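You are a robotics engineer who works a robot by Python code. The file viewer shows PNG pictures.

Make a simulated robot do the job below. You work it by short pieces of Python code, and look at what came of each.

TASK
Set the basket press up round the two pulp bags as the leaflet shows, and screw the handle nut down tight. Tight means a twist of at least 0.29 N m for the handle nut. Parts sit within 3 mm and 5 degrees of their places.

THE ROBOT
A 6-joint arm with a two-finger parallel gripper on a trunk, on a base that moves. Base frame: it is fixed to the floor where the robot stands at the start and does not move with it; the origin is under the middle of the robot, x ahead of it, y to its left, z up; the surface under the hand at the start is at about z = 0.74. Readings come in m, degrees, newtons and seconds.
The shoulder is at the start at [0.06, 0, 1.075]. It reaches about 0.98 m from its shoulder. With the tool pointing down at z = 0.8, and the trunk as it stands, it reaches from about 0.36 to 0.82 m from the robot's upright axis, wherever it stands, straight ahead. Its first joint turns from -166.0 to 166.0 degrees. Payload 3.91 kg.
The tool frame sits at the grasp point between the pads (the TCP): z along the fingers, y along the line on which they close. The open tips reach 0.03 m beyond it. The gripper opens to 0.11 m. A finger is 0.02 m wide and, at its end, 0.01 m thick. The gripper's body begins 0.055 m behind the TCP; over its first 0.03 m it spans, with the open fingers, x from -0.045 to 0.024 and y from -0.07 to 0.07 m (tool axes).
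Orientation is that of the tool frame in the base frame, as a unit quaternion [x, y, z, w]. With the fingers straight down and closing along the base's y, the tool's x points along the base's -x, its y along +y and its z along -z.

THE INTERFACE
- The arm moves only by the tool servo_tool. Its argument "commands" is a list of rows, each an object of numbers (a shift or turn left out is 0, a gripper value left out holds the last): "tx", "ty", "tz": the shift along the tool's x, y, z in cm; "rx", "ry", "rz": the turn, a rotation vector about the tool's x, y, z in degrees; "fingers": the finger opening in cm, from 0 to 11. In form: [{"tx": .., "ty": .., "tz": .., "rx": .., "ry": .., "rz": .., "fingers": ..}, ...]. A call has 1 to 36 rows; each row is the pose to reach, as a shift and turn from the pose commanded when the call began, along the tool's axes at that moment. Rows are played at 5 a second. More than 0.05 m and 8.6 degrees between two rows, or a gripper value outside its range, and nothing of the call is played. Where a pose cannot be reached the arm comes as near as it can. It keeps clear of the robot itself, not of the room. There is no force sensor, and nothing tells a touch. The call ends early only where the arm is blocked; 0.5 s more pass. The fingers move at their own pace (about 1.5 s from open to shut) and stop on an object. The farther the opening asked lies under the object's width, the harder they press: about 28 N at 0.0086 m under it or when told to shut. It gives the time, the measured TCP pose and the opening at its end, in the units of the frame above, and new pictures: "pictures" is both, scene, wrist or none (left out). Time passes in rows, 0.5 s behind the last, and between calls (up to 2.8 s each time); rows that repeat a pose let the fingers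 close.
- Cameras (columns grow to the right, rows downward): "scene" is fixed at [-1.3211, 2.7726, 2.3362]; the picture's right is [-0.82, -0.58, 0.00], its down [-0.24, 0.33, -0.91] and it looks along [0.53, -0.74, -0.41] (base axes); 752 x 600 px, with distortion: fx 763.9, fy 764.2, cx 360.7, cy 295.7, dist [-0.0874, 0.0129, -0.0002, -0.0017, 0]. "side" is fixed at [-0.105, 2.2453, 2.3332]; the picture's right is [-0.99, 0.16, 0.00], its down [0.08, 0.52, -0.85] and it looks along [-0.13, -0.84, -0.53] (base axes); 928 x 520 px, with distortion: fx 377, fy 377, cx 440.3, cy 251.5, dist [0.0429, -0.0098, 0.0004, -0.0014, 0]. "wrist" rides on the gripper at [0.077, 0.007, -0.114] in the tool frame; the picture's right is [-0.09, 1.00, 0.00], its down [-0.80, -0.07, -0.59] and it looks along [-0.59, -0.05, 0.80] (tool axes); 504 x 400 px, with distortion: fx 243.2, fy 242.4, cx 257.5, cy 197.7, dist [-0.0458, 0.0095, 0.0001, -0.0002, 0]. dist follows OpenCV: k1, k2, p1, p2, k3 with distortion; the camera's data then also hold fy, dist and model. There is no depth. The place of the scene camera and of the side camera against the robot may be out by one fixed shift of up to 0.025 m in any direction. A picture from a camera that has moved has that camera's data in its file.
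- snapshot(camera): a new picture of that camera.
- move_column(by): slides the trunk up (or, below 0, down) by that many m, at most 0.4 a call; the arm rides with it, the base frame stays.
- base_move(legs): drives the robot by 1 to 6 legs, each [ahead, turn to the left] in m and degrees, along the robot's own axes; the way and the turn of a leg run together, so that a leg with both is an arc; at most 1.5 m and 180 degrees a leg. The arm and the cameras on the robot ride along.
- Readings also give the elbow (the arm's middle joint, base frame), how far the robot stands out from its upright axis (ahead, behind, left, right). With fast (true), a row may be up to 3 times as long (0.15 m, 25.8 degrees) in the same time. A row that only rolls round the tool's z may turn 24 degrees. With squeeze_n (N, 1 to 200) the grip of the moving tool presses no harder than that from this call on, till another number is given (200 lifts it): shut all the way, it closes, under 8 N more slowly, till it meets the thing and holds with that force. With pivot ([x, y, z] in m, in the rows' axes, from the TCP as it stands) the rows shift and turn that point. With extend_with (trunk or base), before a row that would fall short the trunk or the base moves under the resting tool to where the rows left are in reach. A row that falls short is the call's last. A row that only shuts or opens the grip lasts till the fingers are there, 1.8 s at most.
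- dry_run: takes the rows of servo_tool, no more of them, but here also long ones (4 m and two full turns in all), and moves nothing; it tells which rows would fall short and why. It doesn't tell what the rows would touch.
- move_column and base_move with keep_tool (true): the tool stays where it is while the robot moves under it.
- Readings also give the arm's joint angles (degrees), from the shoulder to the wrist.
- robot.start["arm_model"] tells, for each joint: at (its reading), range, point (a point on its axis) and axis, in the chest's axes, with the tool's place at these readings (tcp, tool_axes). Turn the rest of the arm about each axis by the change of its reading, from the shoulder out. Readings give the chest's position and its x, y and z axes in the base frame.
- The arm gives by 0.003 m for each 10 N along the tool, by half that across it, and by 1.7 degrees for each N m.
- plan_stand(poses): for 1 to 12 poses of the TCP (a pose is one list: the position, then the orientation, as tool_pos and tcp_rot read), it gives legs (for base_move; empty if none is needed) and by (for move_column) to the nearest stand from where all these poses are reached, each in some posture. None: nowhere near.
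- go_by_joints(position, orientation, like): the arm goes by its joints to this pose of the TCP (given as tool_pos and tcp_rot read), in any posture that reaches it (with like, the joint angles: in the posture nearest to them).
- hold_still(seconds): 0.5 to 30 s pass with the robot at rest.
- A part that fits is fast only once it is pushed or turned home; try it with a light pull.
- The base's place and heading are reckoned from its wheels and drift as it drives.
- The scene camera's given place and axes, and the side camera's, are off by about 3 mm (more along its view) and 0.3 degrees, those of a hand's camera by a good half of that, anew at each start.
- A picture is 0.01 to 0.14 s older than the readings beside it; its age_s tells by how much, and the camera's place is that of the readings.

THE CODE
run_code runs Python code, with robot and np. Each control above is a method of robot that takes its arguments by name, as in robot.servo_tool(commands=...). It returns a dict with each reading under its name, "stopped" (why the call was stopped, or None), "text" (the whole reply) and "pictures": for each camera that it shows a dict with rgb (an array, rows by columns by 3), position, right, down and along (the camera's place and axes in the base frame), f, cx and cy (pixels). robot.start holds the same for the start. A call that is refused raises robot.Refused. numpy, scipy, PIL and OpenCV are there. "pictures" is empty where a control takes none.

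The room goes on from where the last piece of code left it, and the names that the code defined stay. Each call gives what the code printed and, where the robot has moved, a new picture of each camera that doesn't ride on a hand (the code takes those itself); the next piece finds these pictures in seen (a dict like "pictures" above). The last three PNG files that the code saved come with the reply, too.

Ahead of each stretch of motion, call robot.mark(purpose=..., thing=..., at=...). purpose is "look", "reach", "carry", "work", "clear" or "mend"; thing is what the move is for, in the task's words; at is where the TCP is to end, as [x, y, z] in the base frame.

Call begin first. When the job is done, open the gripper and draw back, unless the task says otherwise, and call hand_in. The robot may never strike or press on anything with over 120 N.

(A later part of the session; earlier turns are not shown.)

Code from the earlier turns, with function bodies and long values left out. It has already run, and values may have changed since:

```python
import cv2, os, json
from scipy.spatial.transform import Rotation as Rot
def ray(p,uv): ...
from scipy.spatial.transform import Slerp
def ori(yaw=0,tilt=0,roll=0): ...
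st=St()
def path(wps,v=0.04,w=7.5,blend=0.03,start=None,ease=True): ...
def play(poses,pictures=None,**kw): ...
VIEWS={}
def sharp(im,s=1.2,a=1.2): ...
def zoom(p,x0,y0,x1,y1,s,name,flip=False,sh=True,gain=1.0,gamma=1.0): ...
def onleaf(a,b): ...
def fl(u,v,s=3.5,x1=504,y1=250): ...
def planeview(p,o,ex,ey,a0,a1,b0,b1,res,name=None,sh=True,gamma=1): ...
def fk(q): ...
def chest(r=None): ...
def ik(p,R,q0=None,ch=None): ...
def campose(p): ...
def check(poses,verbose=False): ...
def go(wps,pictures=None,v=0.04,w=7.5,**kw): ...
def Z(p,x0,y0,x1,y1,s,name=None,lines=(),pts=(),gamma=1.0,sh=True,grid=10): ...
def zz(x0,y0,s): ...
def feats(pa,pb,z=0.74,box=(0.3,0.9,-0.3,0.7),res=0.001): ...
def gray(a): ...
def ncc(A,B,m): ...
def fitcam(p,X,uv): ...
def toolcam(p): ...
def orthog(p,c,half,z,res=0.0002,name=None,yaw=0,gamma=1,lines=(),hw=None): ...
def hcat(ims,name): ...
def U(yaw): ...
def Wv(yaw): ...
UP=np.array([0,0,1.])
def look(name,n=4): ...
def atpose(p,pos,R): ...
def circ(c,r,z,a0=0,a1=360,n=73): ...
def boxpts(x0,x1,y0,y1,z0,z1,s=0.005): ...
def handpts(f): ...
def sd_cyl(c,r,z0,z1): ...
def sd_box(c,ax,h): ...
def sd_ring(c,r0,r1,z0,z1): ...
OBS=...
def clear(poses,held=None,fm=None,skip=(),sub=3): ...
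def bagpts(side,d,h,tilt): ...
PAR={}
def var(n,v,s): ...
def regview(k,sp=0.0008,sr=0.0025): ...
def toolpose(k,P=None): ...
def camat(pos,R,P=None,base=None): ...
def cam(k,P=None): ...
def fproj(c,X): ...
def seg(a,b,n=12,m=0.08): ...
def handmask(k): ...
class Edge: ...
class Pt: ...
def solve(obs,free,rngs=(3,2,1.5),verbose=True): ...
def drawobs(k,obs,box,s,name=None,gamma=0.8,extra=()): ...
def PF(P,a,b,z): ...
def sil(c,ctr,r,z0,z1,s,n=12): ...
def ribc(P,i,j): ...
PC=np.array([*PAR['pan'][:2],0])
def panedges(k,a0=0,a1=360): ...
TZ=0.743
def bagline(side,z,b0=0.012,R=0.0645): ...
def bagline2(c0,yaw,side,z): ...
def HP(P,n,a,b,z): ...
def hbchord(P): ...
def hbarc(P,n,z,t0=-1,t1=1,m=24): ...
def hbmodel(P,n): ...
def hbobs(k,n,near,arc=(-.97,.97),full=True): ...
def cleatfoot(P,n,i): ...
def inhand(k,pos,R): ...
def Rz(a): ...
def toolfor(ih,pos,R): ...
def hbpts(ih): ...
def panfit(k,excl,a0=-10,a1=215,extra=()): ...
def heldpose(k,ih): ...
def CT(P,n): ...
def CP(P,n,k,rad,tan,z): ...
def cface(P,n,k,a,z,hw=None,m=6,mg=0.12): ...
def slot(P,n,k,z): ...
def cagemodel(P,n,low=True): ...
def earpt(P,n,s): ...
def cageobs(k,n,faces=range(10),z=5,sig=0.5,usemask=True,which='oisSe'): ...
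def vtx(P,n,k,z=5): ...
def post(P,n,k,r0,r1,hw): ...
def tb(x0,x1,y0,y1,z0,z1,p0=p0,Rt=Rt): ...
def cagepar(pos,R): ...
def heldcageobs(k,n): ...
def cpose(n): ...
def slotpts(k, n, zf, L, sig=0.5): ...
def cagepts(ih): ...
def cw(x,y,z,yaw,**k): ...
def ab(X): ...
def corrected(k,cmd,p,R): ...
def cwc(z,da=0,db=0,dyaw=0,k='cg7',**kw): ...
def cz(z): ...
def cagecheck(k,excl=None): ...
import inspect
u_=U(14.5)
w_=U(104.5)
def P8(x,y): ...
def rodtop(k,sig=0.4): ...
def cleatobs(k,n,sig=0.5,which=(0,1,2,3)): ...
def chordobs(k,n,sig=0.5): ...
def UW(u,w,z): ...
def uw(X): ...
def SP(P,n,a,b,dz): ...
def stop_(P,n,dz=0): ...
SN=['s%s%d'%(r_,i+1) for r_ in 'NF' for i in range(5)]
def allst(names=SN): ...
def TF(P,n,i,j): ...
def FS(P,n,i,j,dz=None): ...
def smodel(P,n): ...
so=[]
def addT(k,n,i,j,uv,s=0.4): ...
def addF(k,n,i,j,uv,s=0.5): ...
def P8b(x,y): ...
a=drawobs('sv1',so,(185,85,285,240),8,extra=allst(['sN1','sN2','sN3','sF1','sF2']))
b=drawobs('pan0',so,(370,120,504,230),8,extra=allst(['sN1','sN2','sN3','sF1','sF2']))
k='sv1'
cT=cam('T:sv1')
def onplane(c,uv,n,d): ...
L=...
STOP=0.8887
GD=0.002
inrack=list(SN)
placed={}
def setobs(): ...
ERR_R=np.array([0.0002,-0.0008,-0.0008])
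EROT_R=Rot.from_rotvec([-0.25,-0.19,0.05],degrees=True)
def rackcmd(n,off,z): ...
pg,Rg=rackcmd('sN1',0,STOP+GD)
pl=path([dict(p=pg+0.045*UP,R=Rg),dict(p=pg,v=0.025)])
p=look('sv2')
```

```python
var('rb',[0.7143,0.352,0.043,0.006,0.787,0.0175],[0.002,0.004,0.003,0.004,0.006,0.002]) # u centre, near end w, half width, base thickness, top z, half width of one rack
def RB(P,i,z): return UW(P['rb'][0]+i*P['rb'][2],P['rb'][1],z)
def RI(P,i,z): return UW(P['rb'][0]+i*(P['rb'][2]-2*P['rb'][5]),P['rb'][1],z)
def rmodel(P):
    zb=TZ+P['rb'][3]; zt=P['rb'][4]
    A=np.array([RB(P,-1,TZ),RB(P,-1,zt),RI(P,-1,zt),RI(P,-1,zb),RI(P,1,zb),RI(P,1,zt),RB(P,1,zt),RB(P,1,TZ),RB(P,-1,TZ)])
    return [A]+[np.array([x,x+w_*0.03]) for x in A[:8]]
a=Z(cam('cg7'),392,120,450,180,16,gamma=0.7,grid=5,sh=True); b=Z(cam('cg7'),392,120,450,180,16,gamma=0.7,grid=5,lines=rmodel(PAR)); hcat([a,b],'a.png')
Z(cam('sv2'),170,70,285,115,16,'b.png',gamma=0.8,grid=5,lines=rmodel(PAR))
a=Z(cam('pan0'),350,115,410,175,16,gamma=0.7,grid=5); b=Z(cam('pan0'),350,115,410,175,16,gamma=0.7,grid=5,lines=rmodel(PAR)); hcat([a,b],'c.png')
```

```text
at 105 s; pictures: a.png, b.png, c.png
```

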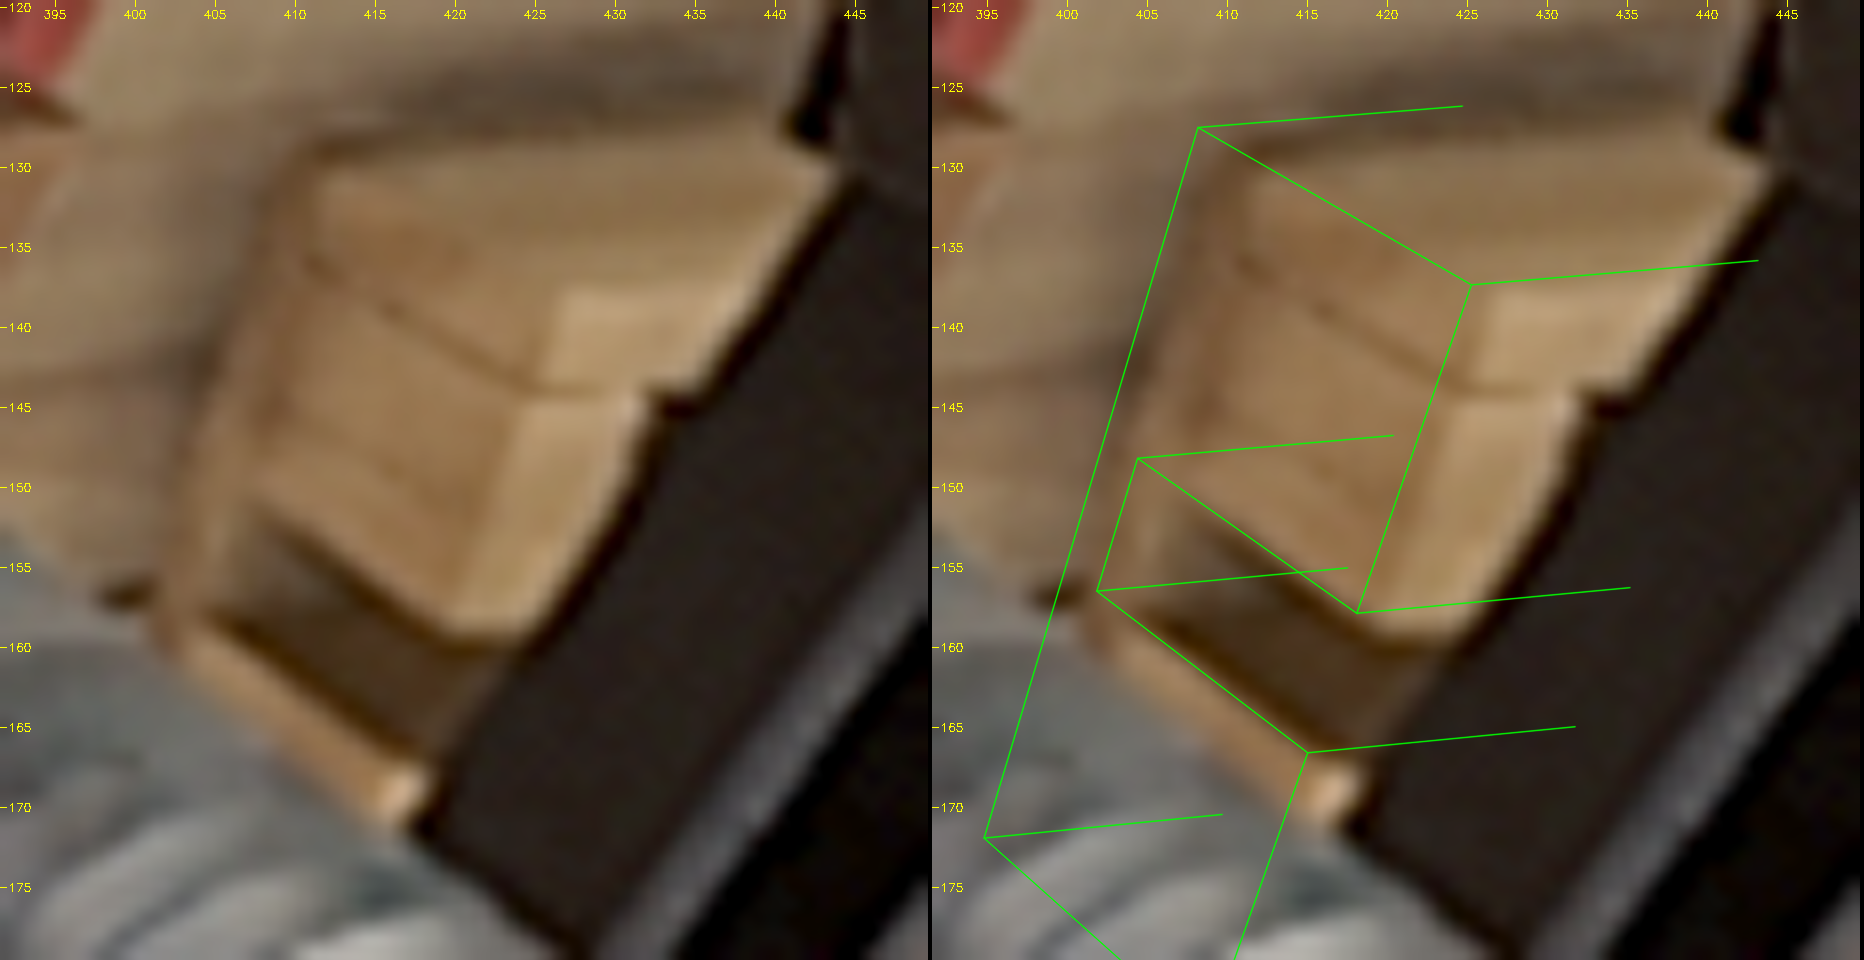

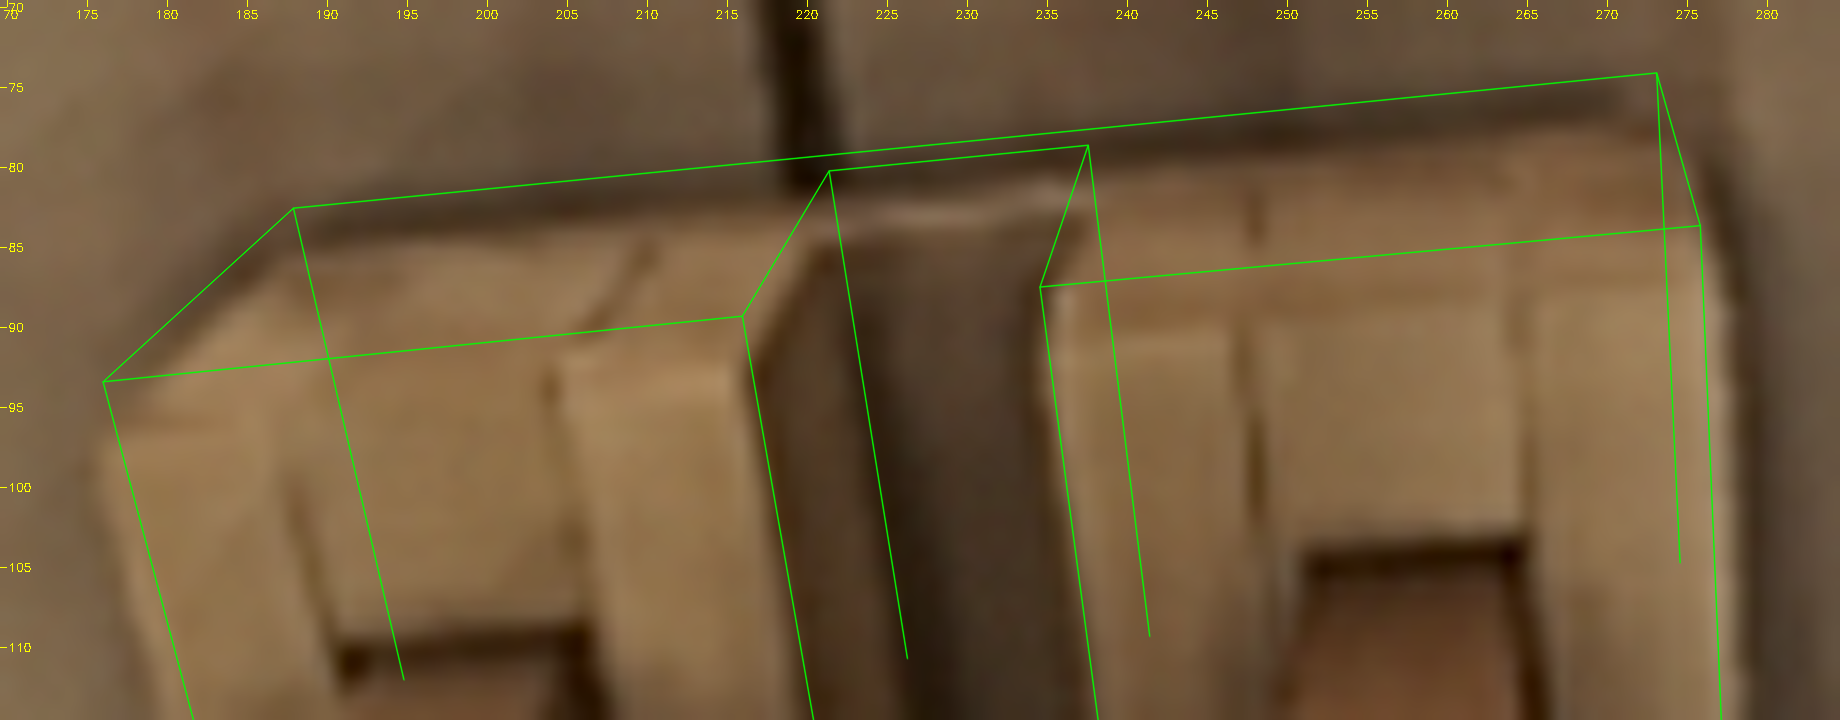

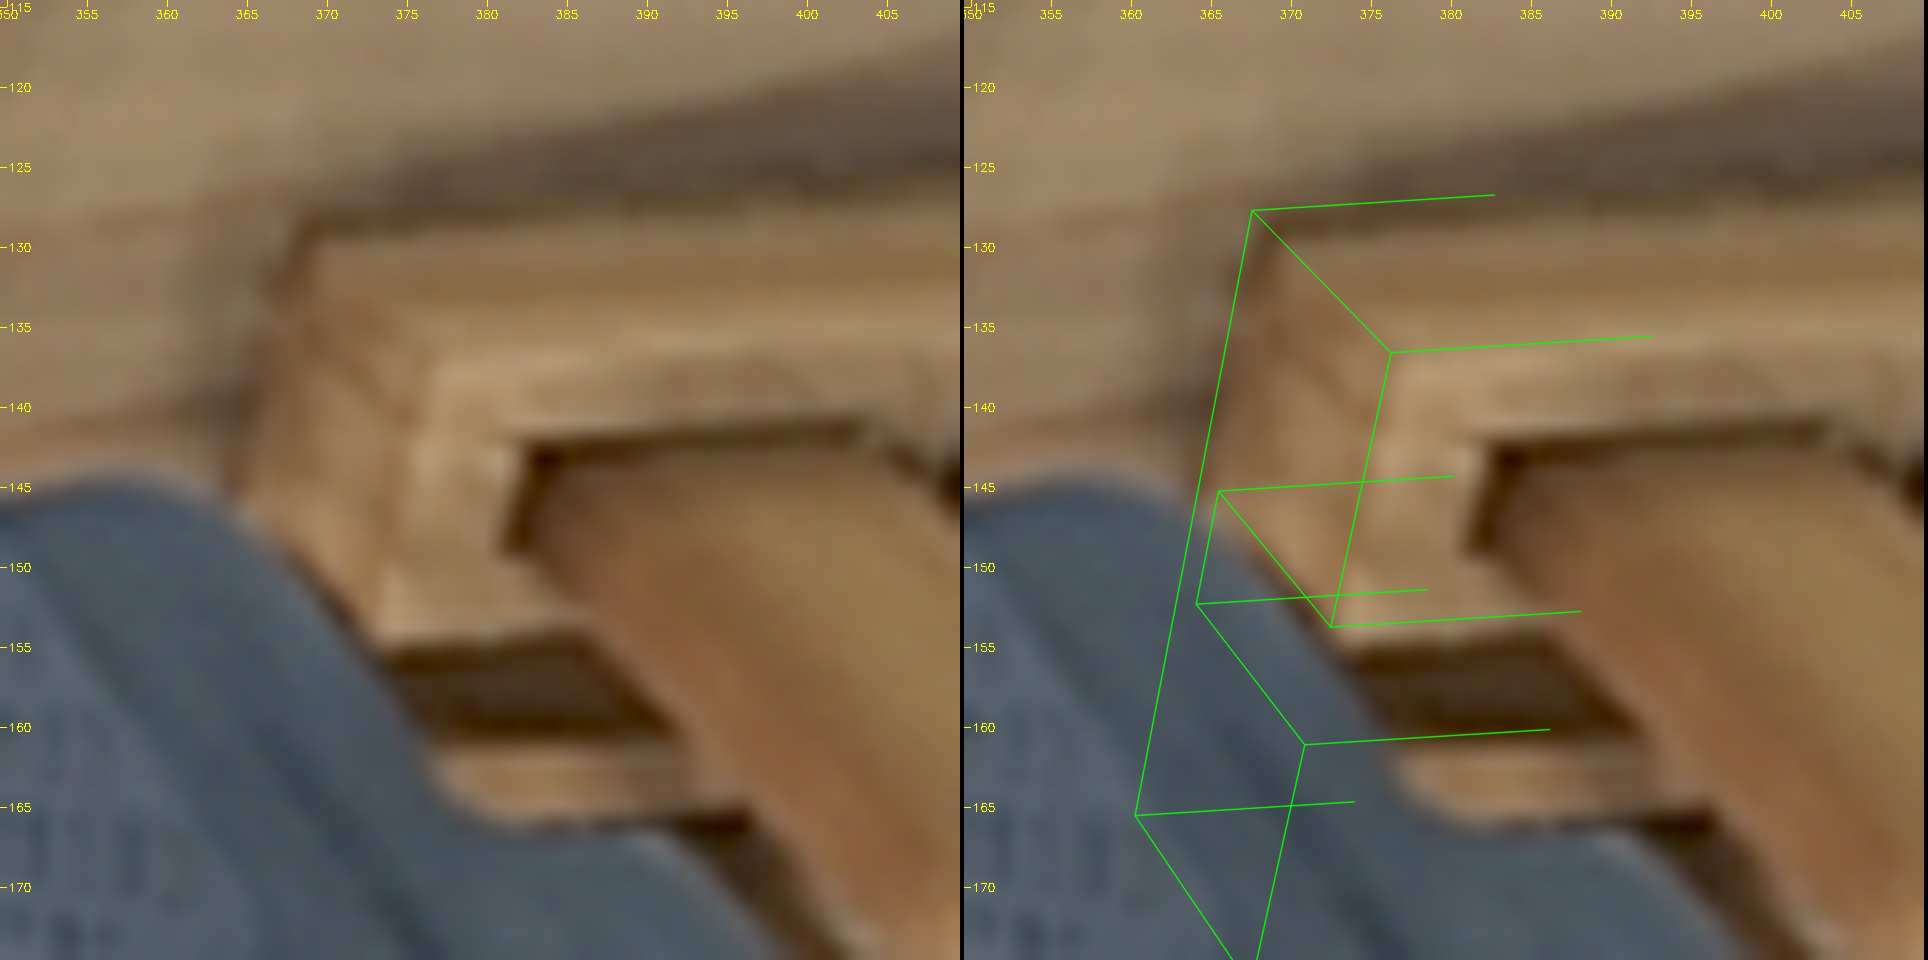

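```python
SL=0.137
def stedges(k,n,sig=0.5):
    return [Edge(k,lambda P,c:seg(TF(P,n,-1,-1),TF(P,n,1,-1),4,.2),name=n+' tnear',sig=sig,thr=2,usemask=False),
            Edge(k,lambda P,c:seg(TF(P,n,-1,1),TF(P,n,1,1),4,.2),name=n+' tfar',sig=sig,thr=3,usemask=False),
            Edge(k,lambda P,c:seg(FS(P,n,1,-1),FS(P,n,1,-1,0.09),8),name=n+' l',sig=sig,thr=2,usemask=False),
            Edge(k,lambda P,c:seg(FS(P,n,-1,-1),FS(P,n,-1,-1,0.09),8),name=n+' r',sig=sig,thr=2,usemask=False)]
o2=stedges('sv2','sN1')+stedges('sv2','sF1')
solve(o2,['v_sv2'],rngs=(2,1.5),verbose=2)
ihp,_=inhand('sv2',SP(PAR,'sN1',0,0,0),Rot.identity()); print('top in hand',(ihp*1000).round(1),'true-cmd',((toolpose('sv2')[0]-st.p)*1000).round(1))
def slotc(f): return CP(PAR,'cF',f,0.07925,0,0)*[1,1,0]
HEAD={0:32.6,5:32.6,1:68.6,6:68.6,2:104.6,7:104.6,3:140.6,8:140.6,4:176.6,9:176.6}
def head(f): return HEAD[f]+PAR['cF'][2]-104.6
HOOP=0.784+0.1032
def heldpts(x=0,zt=0.004): return boxpts(x-.0177,x+.0177,-.006,.006,zt,zt+SL,.004)
def carrypath(pg,Rg,f,off,zt,dp=np.zeros(3),dR=Rot.identity(),gap=0.010,via=None):
    R=dR*ori(head(f)); T=slotc(f)+U(head(f))*off+dp
    zh=HOOP+gap+SL+zt; zc=0.936+SL+zt
    d=(T-pg)*[1,1,0]; L=np.linalg.norm(d); sl=Slerp([0,1],Rot.concatenate([Rg,R]))
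    first=(via if via is not None else T)-pg; first[2]=0; e1=first/np.linalg.norm(first)
    w=[dict(p=pg+0.018*UP,v=0.02),dict(p=pg+0.06*UP,v=0.035),dict(p=pg*[1,1,0]+e1*0.02+UP*(pg[2]+0.115),R=sl(0.08)),dict(p=pg*[1,1,0]+e1*0.065+UP*(zc-0.022),R=sl(0.25)),dict(p=pg*[1,1,0]+e1*0.11+UP*(zc+0.002),R=sl(0.45))]
    last=pg*[1,1,0]+e1*0.11
    if via is not None: w.append(dict(p=via*[1,1,0]+UP*(zc+0.004),R=sl(0.8))); last=via*[1,1,0]
    e2=(T*[1,1,0]-last); l2=np.linalg.norm(e2); e2/=l2
    w+=[dict(p=T*[1,1,0]-e2*min(0.012,l2/2)+UP*(zc+0.002),R=R),dict(p=T*[1,1,0]+UP*(zc-0.008),v=0.018),dict(p=T*[1,1,0]+UP*(zh+dp[2]),v=0.022)]
    return path(w,start=(pg,Rg,0),v=0.042,w=8)
inrack.remove('sN1'); setobs()
pg,Rg=st.p.copy(),st.R
pl=carrypath(pg,Rg,7,-ihp[0]*-1,ihp[2],dp=np.array([0.0002,0.0012,0]),dR=Rot.from_rotvec([0.1,0.1,0],degrees=True),gap=0.012)
check(pl); clear(pl,held=heldpts(ihp[0],ihp[2]),fm=1.2)
for p,R,f in pl: print(uw(p))
```

```text
v_sv2 [ 0.0005 -0.0011  0.0002 -0.0021  0.0005 -0.0002] +- [0.0001 0.0002 0.0003 0.0022 0.0019 0.002 ]
   sv2 sN1 tnear 4 mean -0.20 rms 0.24
   sv2 sN1 tfar 4 mean 0.39 rms 0.39
   sv2 sN1 l 8 mean -0.00 rms 0.41
   sv2 sN1 r 7 mean 0.20 rms 0.38
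   sv2 sF1 tnear 4 mean -0.43 rms 0.46
   sv2 sF1 tfar 4 mean 0.11 rms 0.14
   sv2 sF1 l 6 mean -0.48 rms 0.69
   sv2 sF1 r 8 mean 0.05 rms 0.07
top in hand [-1.2 -0.1  4. ] true-cmd [ 0.4 -2.   1.2]
rows 12 margin 45.0 max joint step 5.3 end [-38.  23.   0. 102.   0.  55. -67.]
clear: held/rack -20.7@0, held/boards 6.3@11, held/table 10.7@0, held/cage 12.2@11, held/stvsN2 13.1@0, held/bagA 19.0@11, fing/stvsN2 22.6@0, held/cleatF 26.8@10, fing/stvsF1 27.7@0, fing/stvsF2 35.9@0, held/stvsF1 39.5@0
[688.5 384.6 901.5]
[688.5 384.6 930.4]
[688.2 378.9 967.2]
[ 687.3  364.6 1006.6]
[ 685.6  336.1 1037.4]
[ 683.7  304.  1063.4]
[ 681.5  266.  1079. ]
[ 679.   224.1 1079. ]
[ 676.6  182.2 1079. ]
[ 675.2  159.4 1071.2]
[ 675.1  156.8 1051.2]
[ 675.1  156.8 1040.2]
at 105 s; pictures: none, as the robot has not moved
```

```python
src=inspect.getsource(carrypath).replace("pg+0.06*UP","pg+0.07*UP"); exec(src)
pl=carrypath(pg,Rg,7,ihp[0],ihp[2],dp=np.array([0.0002,0.0012,0]),dR=Rot.from_rotvec([0.1,0.1,0],degrees=True),gap=0.012)
play([(pg,Rg,0)],squeeze_n=200)
print(st.last['opening'])
assert 0.008<st.last['opening']<0.014
robot.mark(purpose='carry',thing='stave',at=[float(x) for x in slotc(7)+UP*0.925])
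play(pl)
k='s1h'; p=look(k); p['open']=st.last['opening']; regview(k)
Z(cam(k),150,0,400,245,5,'a.png',gamma=0.7)
Z(cam(k),215,55,305,135,14,'b.png',gamma=0.7,lines=cagemodel(PAR,'cF',low=False),grid=5)
```

```text
t 105.7 pos [0.5703, 0.5433, 0.8927] err mm [ 0.  -1.5  1.2] deg [-0.02 -0.08  0.09] open 0.0109 j [-56.3, 51.4, 0.0, 76.5, 0.3, 51.8, -48.4] stopped None
0.0109
t 108.8 pos [0.6149, 0.3186, 1.0396] err mm [ 0.6 -2.2 -0.6] deg [-0.08 -0.26  0.24] open 0.0109 j [-38.2, 22.9, 0.0, 102.6, -0.1, 54.3, -66.8] stopped None
s1h cam-cmd mm [ 1.3 -1.7  0.3] deg [-0.04 -0.29  0.1 ]
at 109 s; pictures: scene, side, a.png, b.png
```

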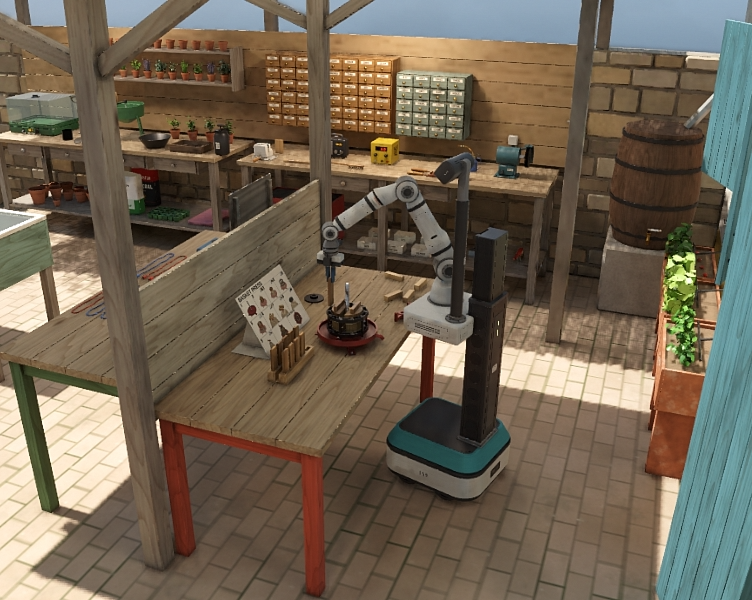

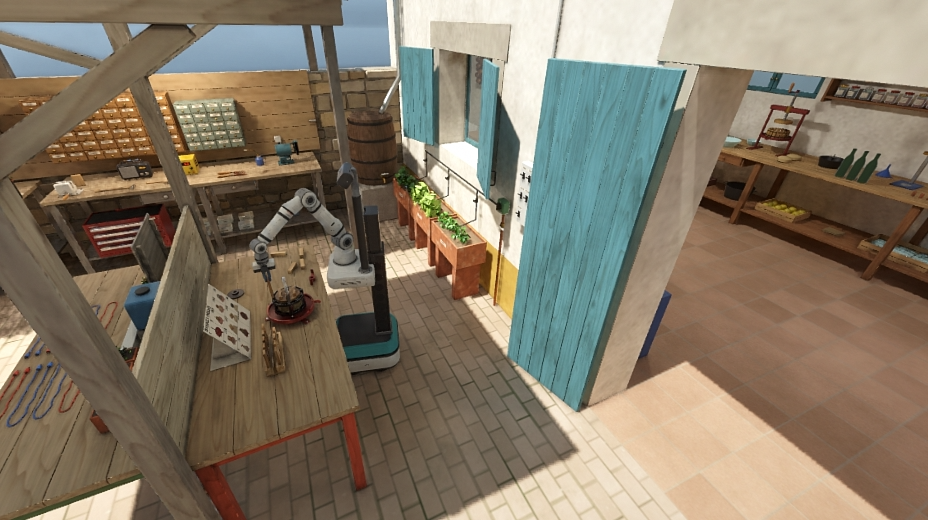

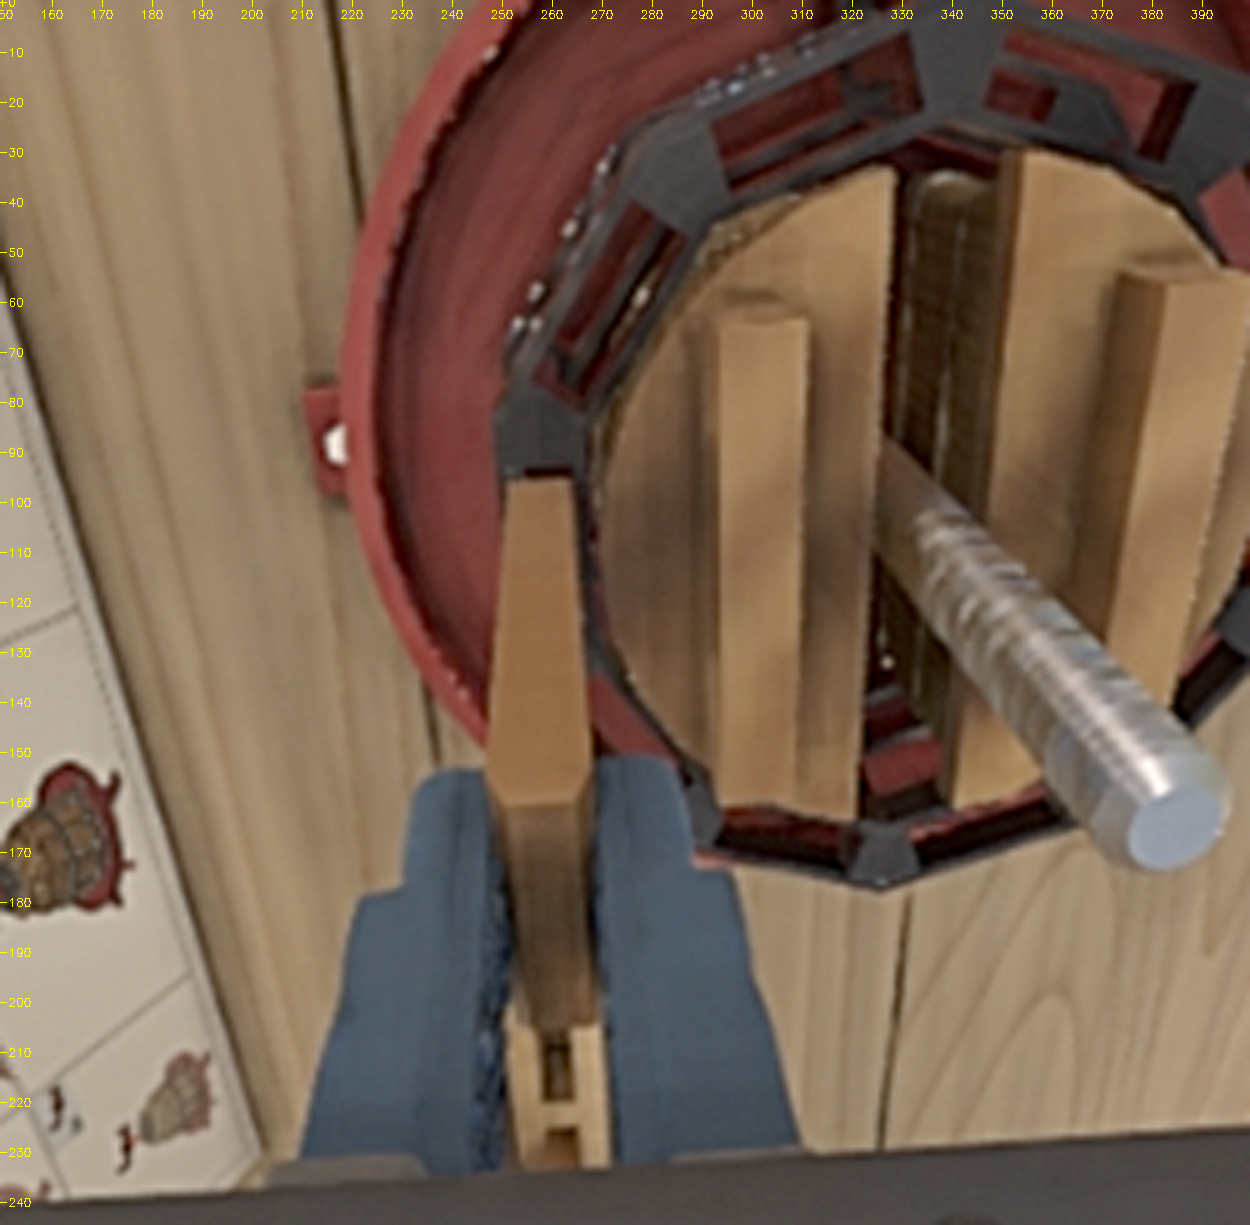

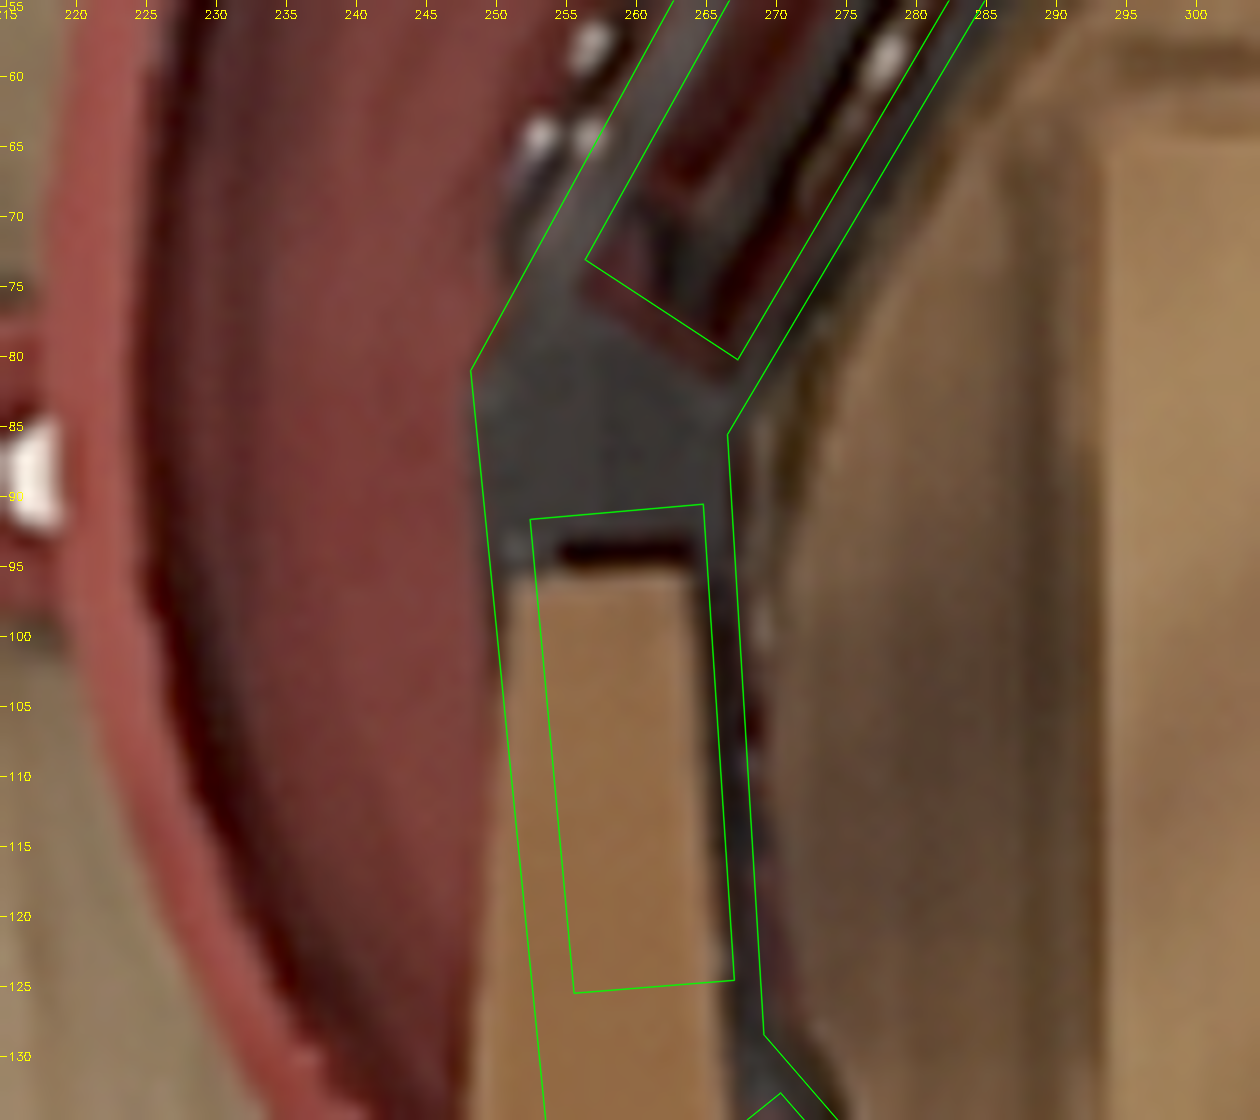

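```python
var('sl',[SL],[0.002])
def HS(P,n,i,j,dz,c=0):
    """held stave, tool frame: i along y (thickness), j along x (width); n=[x,y,ztop,lean x,lean y,twist]"""
    x,y,z,lx,ly,t=P[n]; a=j*(P['sd'][0]-c); b=i*(P['sd'][1]-c); t=np.radians(t)
    return np.array([x+a*np.cos(t)-b*np.sin(t)+dz*np.radians(lx),y+a*np.sin(t)+b*np.cos(t)+dz*np.radians(ly),z+dz-a*np.radians(lx)-b*np.radians(ly)])
def heldobs(k,n,low=None):
    T='T:'+k; ch=PAR['sc']
    dl=lambda P:(P['sl'][0]-P['sc'][1]) if low is None else low
    o=[Edge(T,lambda P,c:seg(HS(P,n,1,1,0.02),HS(P,n,1,1,dl(P)),16,0.03),name='r',sig=0.5,thr=4,usemask=False),
       Edge(T,lambda P,c:seg(HS(P,n,-1,1,0.02),HS(P,n,-1,1,dl(P)),16,0.03),name='l',sig=0.5,thr=4,usemask=False),
       Edge(T,lambda P,c:seg(HS(P,n,-1,1,0,ch[0]),HS(P,n,1,1,0,ch[0]),5,0.2),name='tnear',sig=0.6,thr=2,usemask=False),
       Edge(T,lambda P,c:seg(HS(P,n,-1,-1,0,ch[0]),HS(P,n,1,-1,0,ch[0]),5,0.2),name='tfar',sig=0.8,thr=3,usemask=False)]
    if low is None: o.append(Edge(T,lambda P,c:seg(HS(P,n,-1,1,dl(P)),HS(P,n,1,1,dl(P)),6,0.2),name='foot',sig=0.4,thr=5,usemask=False))
    return o
def hull(c,X,pad=2):
    X=np.array(X); X=X[((X-c['position'])@c['along'])>0.02]
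    if len(X)<3: return [(0,0),(0,0),(0,0)]
    uv=np.clip(fproj(c,X),-300,900); uv=np.vstack([uv+d for d in((pad,0),(-pad,0),(0,pad),(0,-pad))]); return cv2.convexHull(uv.round().astype(np.int32))[:,0].tolist()
def stavebox(f,z0=0.103,z1=None,P=None):
    P=P or PAR; z1=z1 or P['sl'][0]
    return np.array([CP(P,'cF',f,0.07925+i*0.006,j*0.0177,z) for i in(1,-1) for j in(1,-1) for z in(z0,z1)])
def occl(k,n=None):
    c=cam(k); E={}
    E['rod']=[hull(c,np.vstack([circ(PC,0.0095,0.885,n=16),circ(PC,0.0095,1.0184,n=16)]))]
    E['held']=[hull(cam('T:'+k),[HS(PAR,n,i,j,d) for i in(1,-1) for j in(1,-1) for d in(0,SL-0.012)],2)] if n else []
    E['boards']=[hull(c,hbmodel(PAR,b)[0],1) for b in('hN','hF')]+[hull(c,np.vstack([hbmodel(PAR,b)[1],hbmodel(PAR,b)[1]-0.024*UP]),1.5) for b in('hN','hF')]
    E['staves']=[hull(c,stavebox(f),1.5) for f in placed]
    E['cage']=[hull(c,np.vstack([circ(PC,0.094,0.887,n=24),circ(PC,0.094,0.79,n=24)]))]
    E['rack']=[]
    return E
def cagefit(k,n=None,f=None,verbose=1,freecage=True):
    E=occl(k,n); up=E['rod']+E['held']+E['staves']
    o=[Edge(k,lambda P,c:circ(P['pan'],P['rim'][0],P['rim'][2],0,360,90),name='rim',sig=0.7,excl=up+E['cage'],thr=4)]
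    for b in('hN','hF'):
        for e in cleatobs(k,b,0.7)+chordobs(k,b,0.7): e.excl=up; o.append(e)
    solve(o,['v_'+k],rngs=(4,2.5),verbose=0)
    oc=cageobs(k,'cF',faces=[g for g in range(10) if g not in placed],sig=0.6,which='Sse')+cageobs(k,'cF',sig=0.8,which='o')
    for e in oc: e.excl=up+E['boards']
    o+=oc
    if f is not None:
        t=1 if U(head(f))@Wv(PAR['cF'][2]+18+36*f)<0 else -1
        o.append(Edge(k,lambda P,c:seg(CP(P,'cF',f,P['cg'][1],t*P['cg'][4],P['cg'][5]),CP(P,'cF',f,P['cg'][2],t*P['cg'][4],P['cg'][5]),5,.25),name='end',sig=0.6,usemask=False,thr=4))
    if freecage: var('cF',PAR['cF'],[0.0004,0.0004,0.3,0.0001,0.02,0.02])
    solve(o,['v_'+k]+(['cF'] if freecage else []),rngs=(1.5,1.25),verbose=verbose)
    return o
k='s1h'
var('ih1',[ihp[0],0,ihp[2],0,0,0],[0.0008,0.0006,0.0006,0.4,0.4,0.3])
oh=heldobs(k,'ih1'); solve(oh,['ih1','sl'],rngs=(3,2,1.5),verbose=2)
oc=cagefit(k,'ih1',7,verbose=1)
print('true-cmd',((toolpose(k)[0]-st.p)*1000).round(1),(toolpose(k)[1]*st.R.inv()).as_rotvec(degrees=True).round(2))
def report(k,n,f):
    p,R=toolpose(k); d=PAR['cF'][2]+18+36*f; out=[]
    for dz in(0,PAR['sl'][0]):
        X=p+R.apply(HS(PAR,n,0,0,dz)); e=X-slotc(f); out.append(X); print('top ' if dz==0 else 'foot','radial %.1f tang %.1f z %.1f'%(e@U(d)*1000,e@Wv(d)*1000,X[2]*1000))
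    ex=R.apply(HS(PAR,n,0,1,0)-HS(PAR,n,0,-1,0)); print('twist',round((np.degrees(np.arctan2(ex[1],ex[0]))-d)%180-90,2))
    return out
report(k,'ih1',7)
a=drawobs(k,oc,(200,0,440,190),6,gamma=0.7); b=drawobs('T:'+k,oh,(235,85,285,215),9); hcat([a,b],'a.png')
```

```text
ih1 [-0.0011 -0.0001  0.0036  0.1571  0.0271  0.0196] +- [0.0003 0.0002 0.0005 0.1931 0.1197 0.2952]
sl [0.1361] +- [0.0017]
   T:s1h r 16 mean -0.17 rms 0.26
   T:s1h l 16 mean 0.17 rms 0.19
   T:s1h tnear 5 mean -0.02 rms 0.11
   T:s1h tfar 4 mean -0.11 rms 0.29
   T:s1h foot 6 mean -0.02 rms 0.05
v_s1h [ 0.0008 -0.0015 -0.0002 -0.0017  0.0015  0.0017] +- [0.0002 0.0004 0.0003 0.0017 0.0013 0.0018]
cF [  0.538    0.3008 104.9014   0.784   -0.0001   0.0055] +- [0.0001 0.0002 0.1191 0.0001 0.0199 0.0199]
true-cmd [ 1.4 -2.8 -0.3] [-0.14 -0.1   0.21]
top  radial 0.4 tang -2.2 z 1036.3
foot radial 0.3 tang -2.7 z 900.2
twist 0.16
at 109 s; pictures: a.png
```

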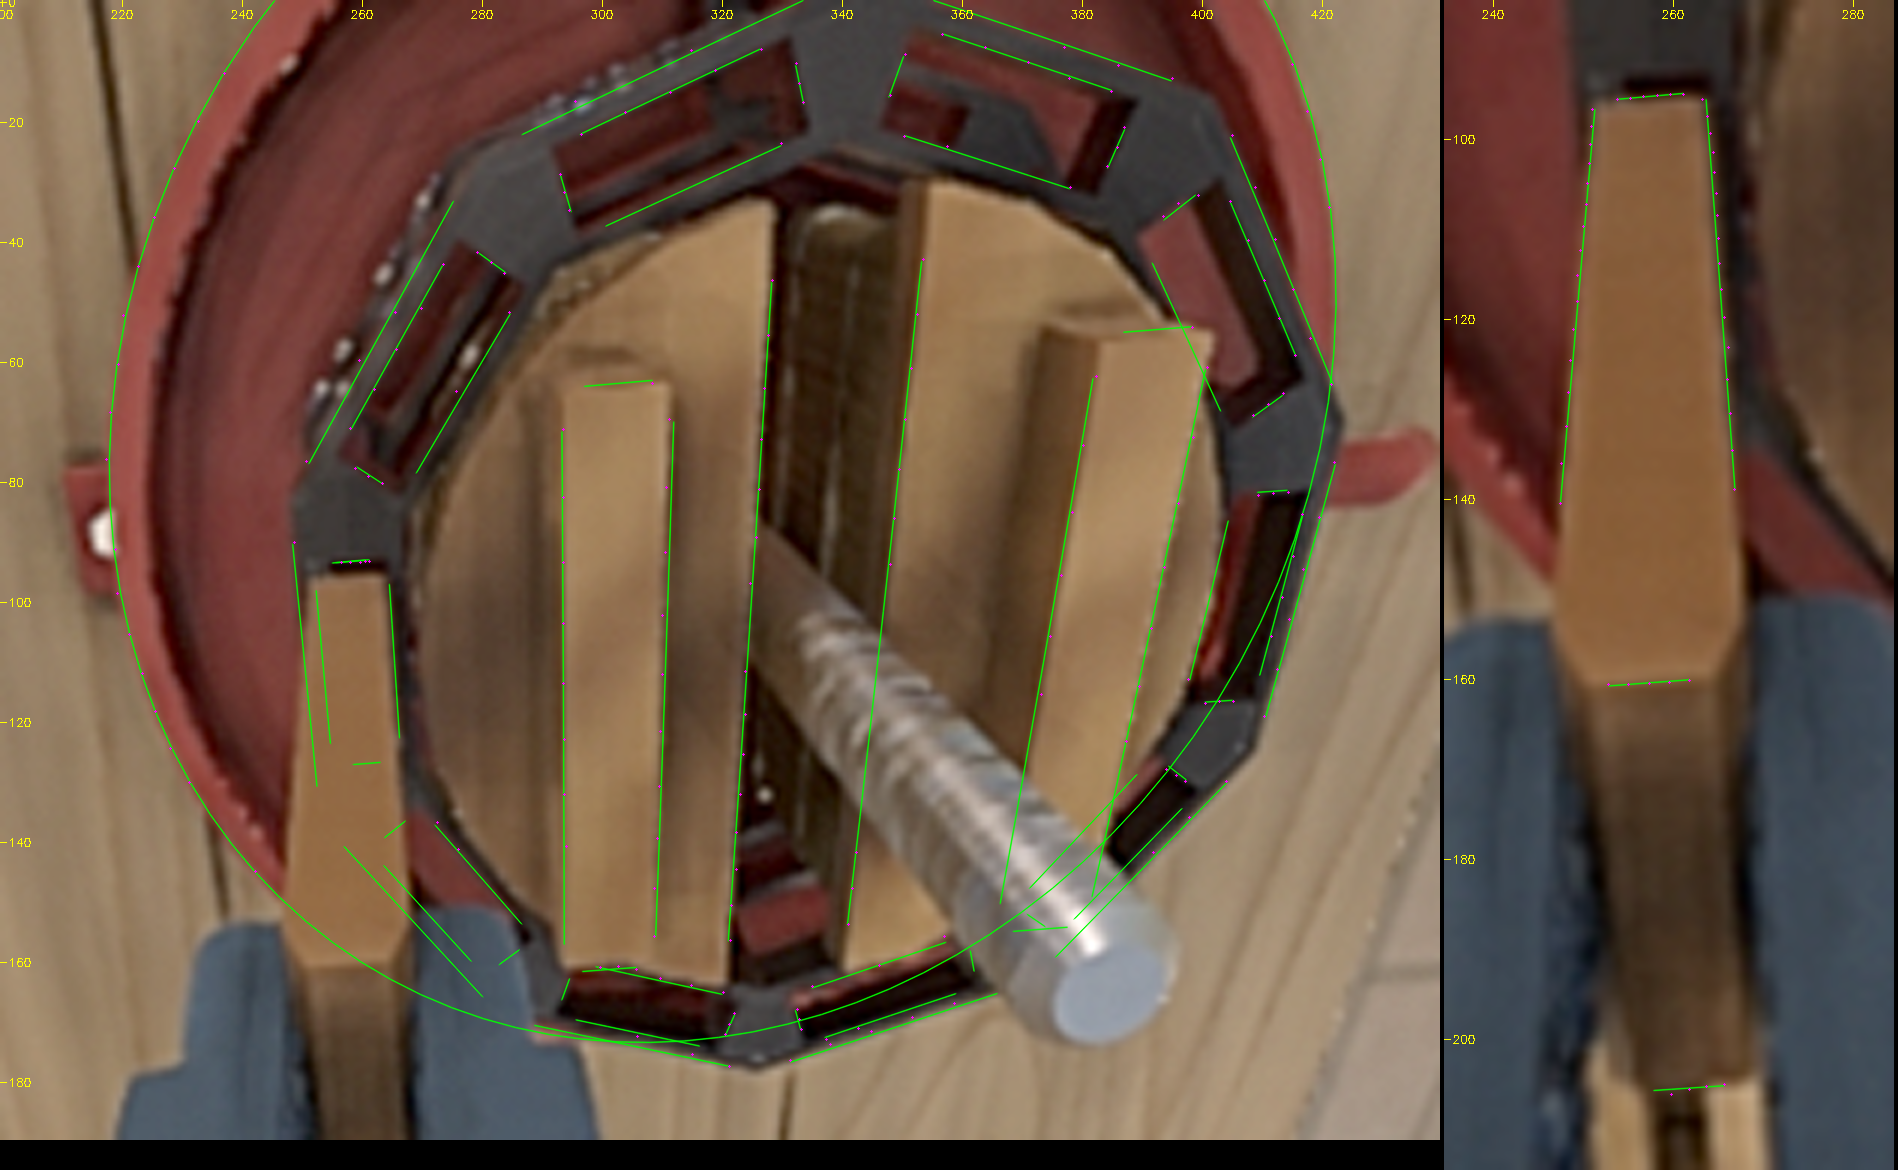

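```python
def heldframe(n):
    o=HS(PAR,n,0,0,0); ez=HS(PAR,n,0,0,1)-o; ez/=np.linalg.norm(ez); ex=HS(PAR,n,0,1,0)-o; ex-=ez*(ex@ez); ex/=np.linalg.norm(ex)
    return o,Rot.from_matrix(np.c_[ex,np.cross(ez,ex),ez])
def inscmd(k,n,f):
    """gives a function: foot height -> command"""
    ih=heldframe(n); cmd=VIEWS[k]['cmd']
    def g(zfoot):
        p,R=toolfor(ih,slotc(f)+UP*(zfoot+PAR['sl'][0]),ori(head(f))); return corrected(k,cmd,p,R)
    return g
g=inscmd('s1h','ih1',7)
pl=[(*g(z),0) for z in(HOOP+0.007,HOOP+0.002,HOOP-0.004,HOOP-0.012)]
print([uw(q[0]) for q in pl],uw(st.p))
play(pl)
k='s1i'; p=look(k); p['open']=st.last['opening']; regview(k)
var('ih1b',PAR['ih1'],[0.0008,0.0006,0.001,0.6,0.6,0.3])
oh=heldobs(k,'ih1b',low=0.11); solve(oh,['ih1b'],rngs=(2,1.5),verbose=1)
oc=cagefit(k,'ih1b',None,verbose=1)
print('true-cmd',((toolpose(k)[0]-st.p)*1000).round(1),(toolpose(k)[1]*st.R.inv()).as_rotvec(degrees=True).round(2))
report(k,'ih1b',7)
a=drawobs(k,oc,(200,0,440,200),6,gamma=0.7); b=Z(cam(k),235,80,285,215,9,gamma=0.7); hcat([a,b],'a.png')
```

```text
[array([ 674.7,  159. , 1034.2]), array([ 674.7,  159. , 1029.2]), array([ 674.7,  159. , 1023.2]), array([ 674.7,  159. , 1015.2])] [ 675.1  156.8 1040.2]
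t 110.0 pos [0.6138, 0.3216, 1.0142] err mm [ 0.4 -1.3 -1. ] deg [-0.28 -0.28  0.24] open 0.0109 j [-38.4, 24.9, 0.0, 104.0, -0.1, 50.9, -66.5] stopped None
s1i cam-cmd mm [ 1.6 -1.2 -0.2] deg [-0.31 -0.37  0.29]
ih1b [-0.0005 -0.0001  0.0026  0.697   0.1658  0.045 ] +- [0.0004 0.0002 0.0007 0.4133 0.1486 0.2963]
v_s1i [ 0.0007 -0.0017 -0.0011 -0.0026  0.002   0.0016] +- [0.0002 0.0003 0.0002 0.0016 0.0013 0.0017]
cF [  0.5382   0.3009 104.7984   0.784   -0.0014   0.004 ] +- [0.0001 0.0002 0.1153 0.0001 0.0199 0.0199]
true-cmd [ 1.3 -2.5 -1.5] [-0.34 -0.1   0.27]
top  radial -0.2 tang -0.2 z 1011.1
foot radial -0.7 tang -1.9 z 875.0
twist 0.14
at 110 s; pictures: scene, side, a.png
```

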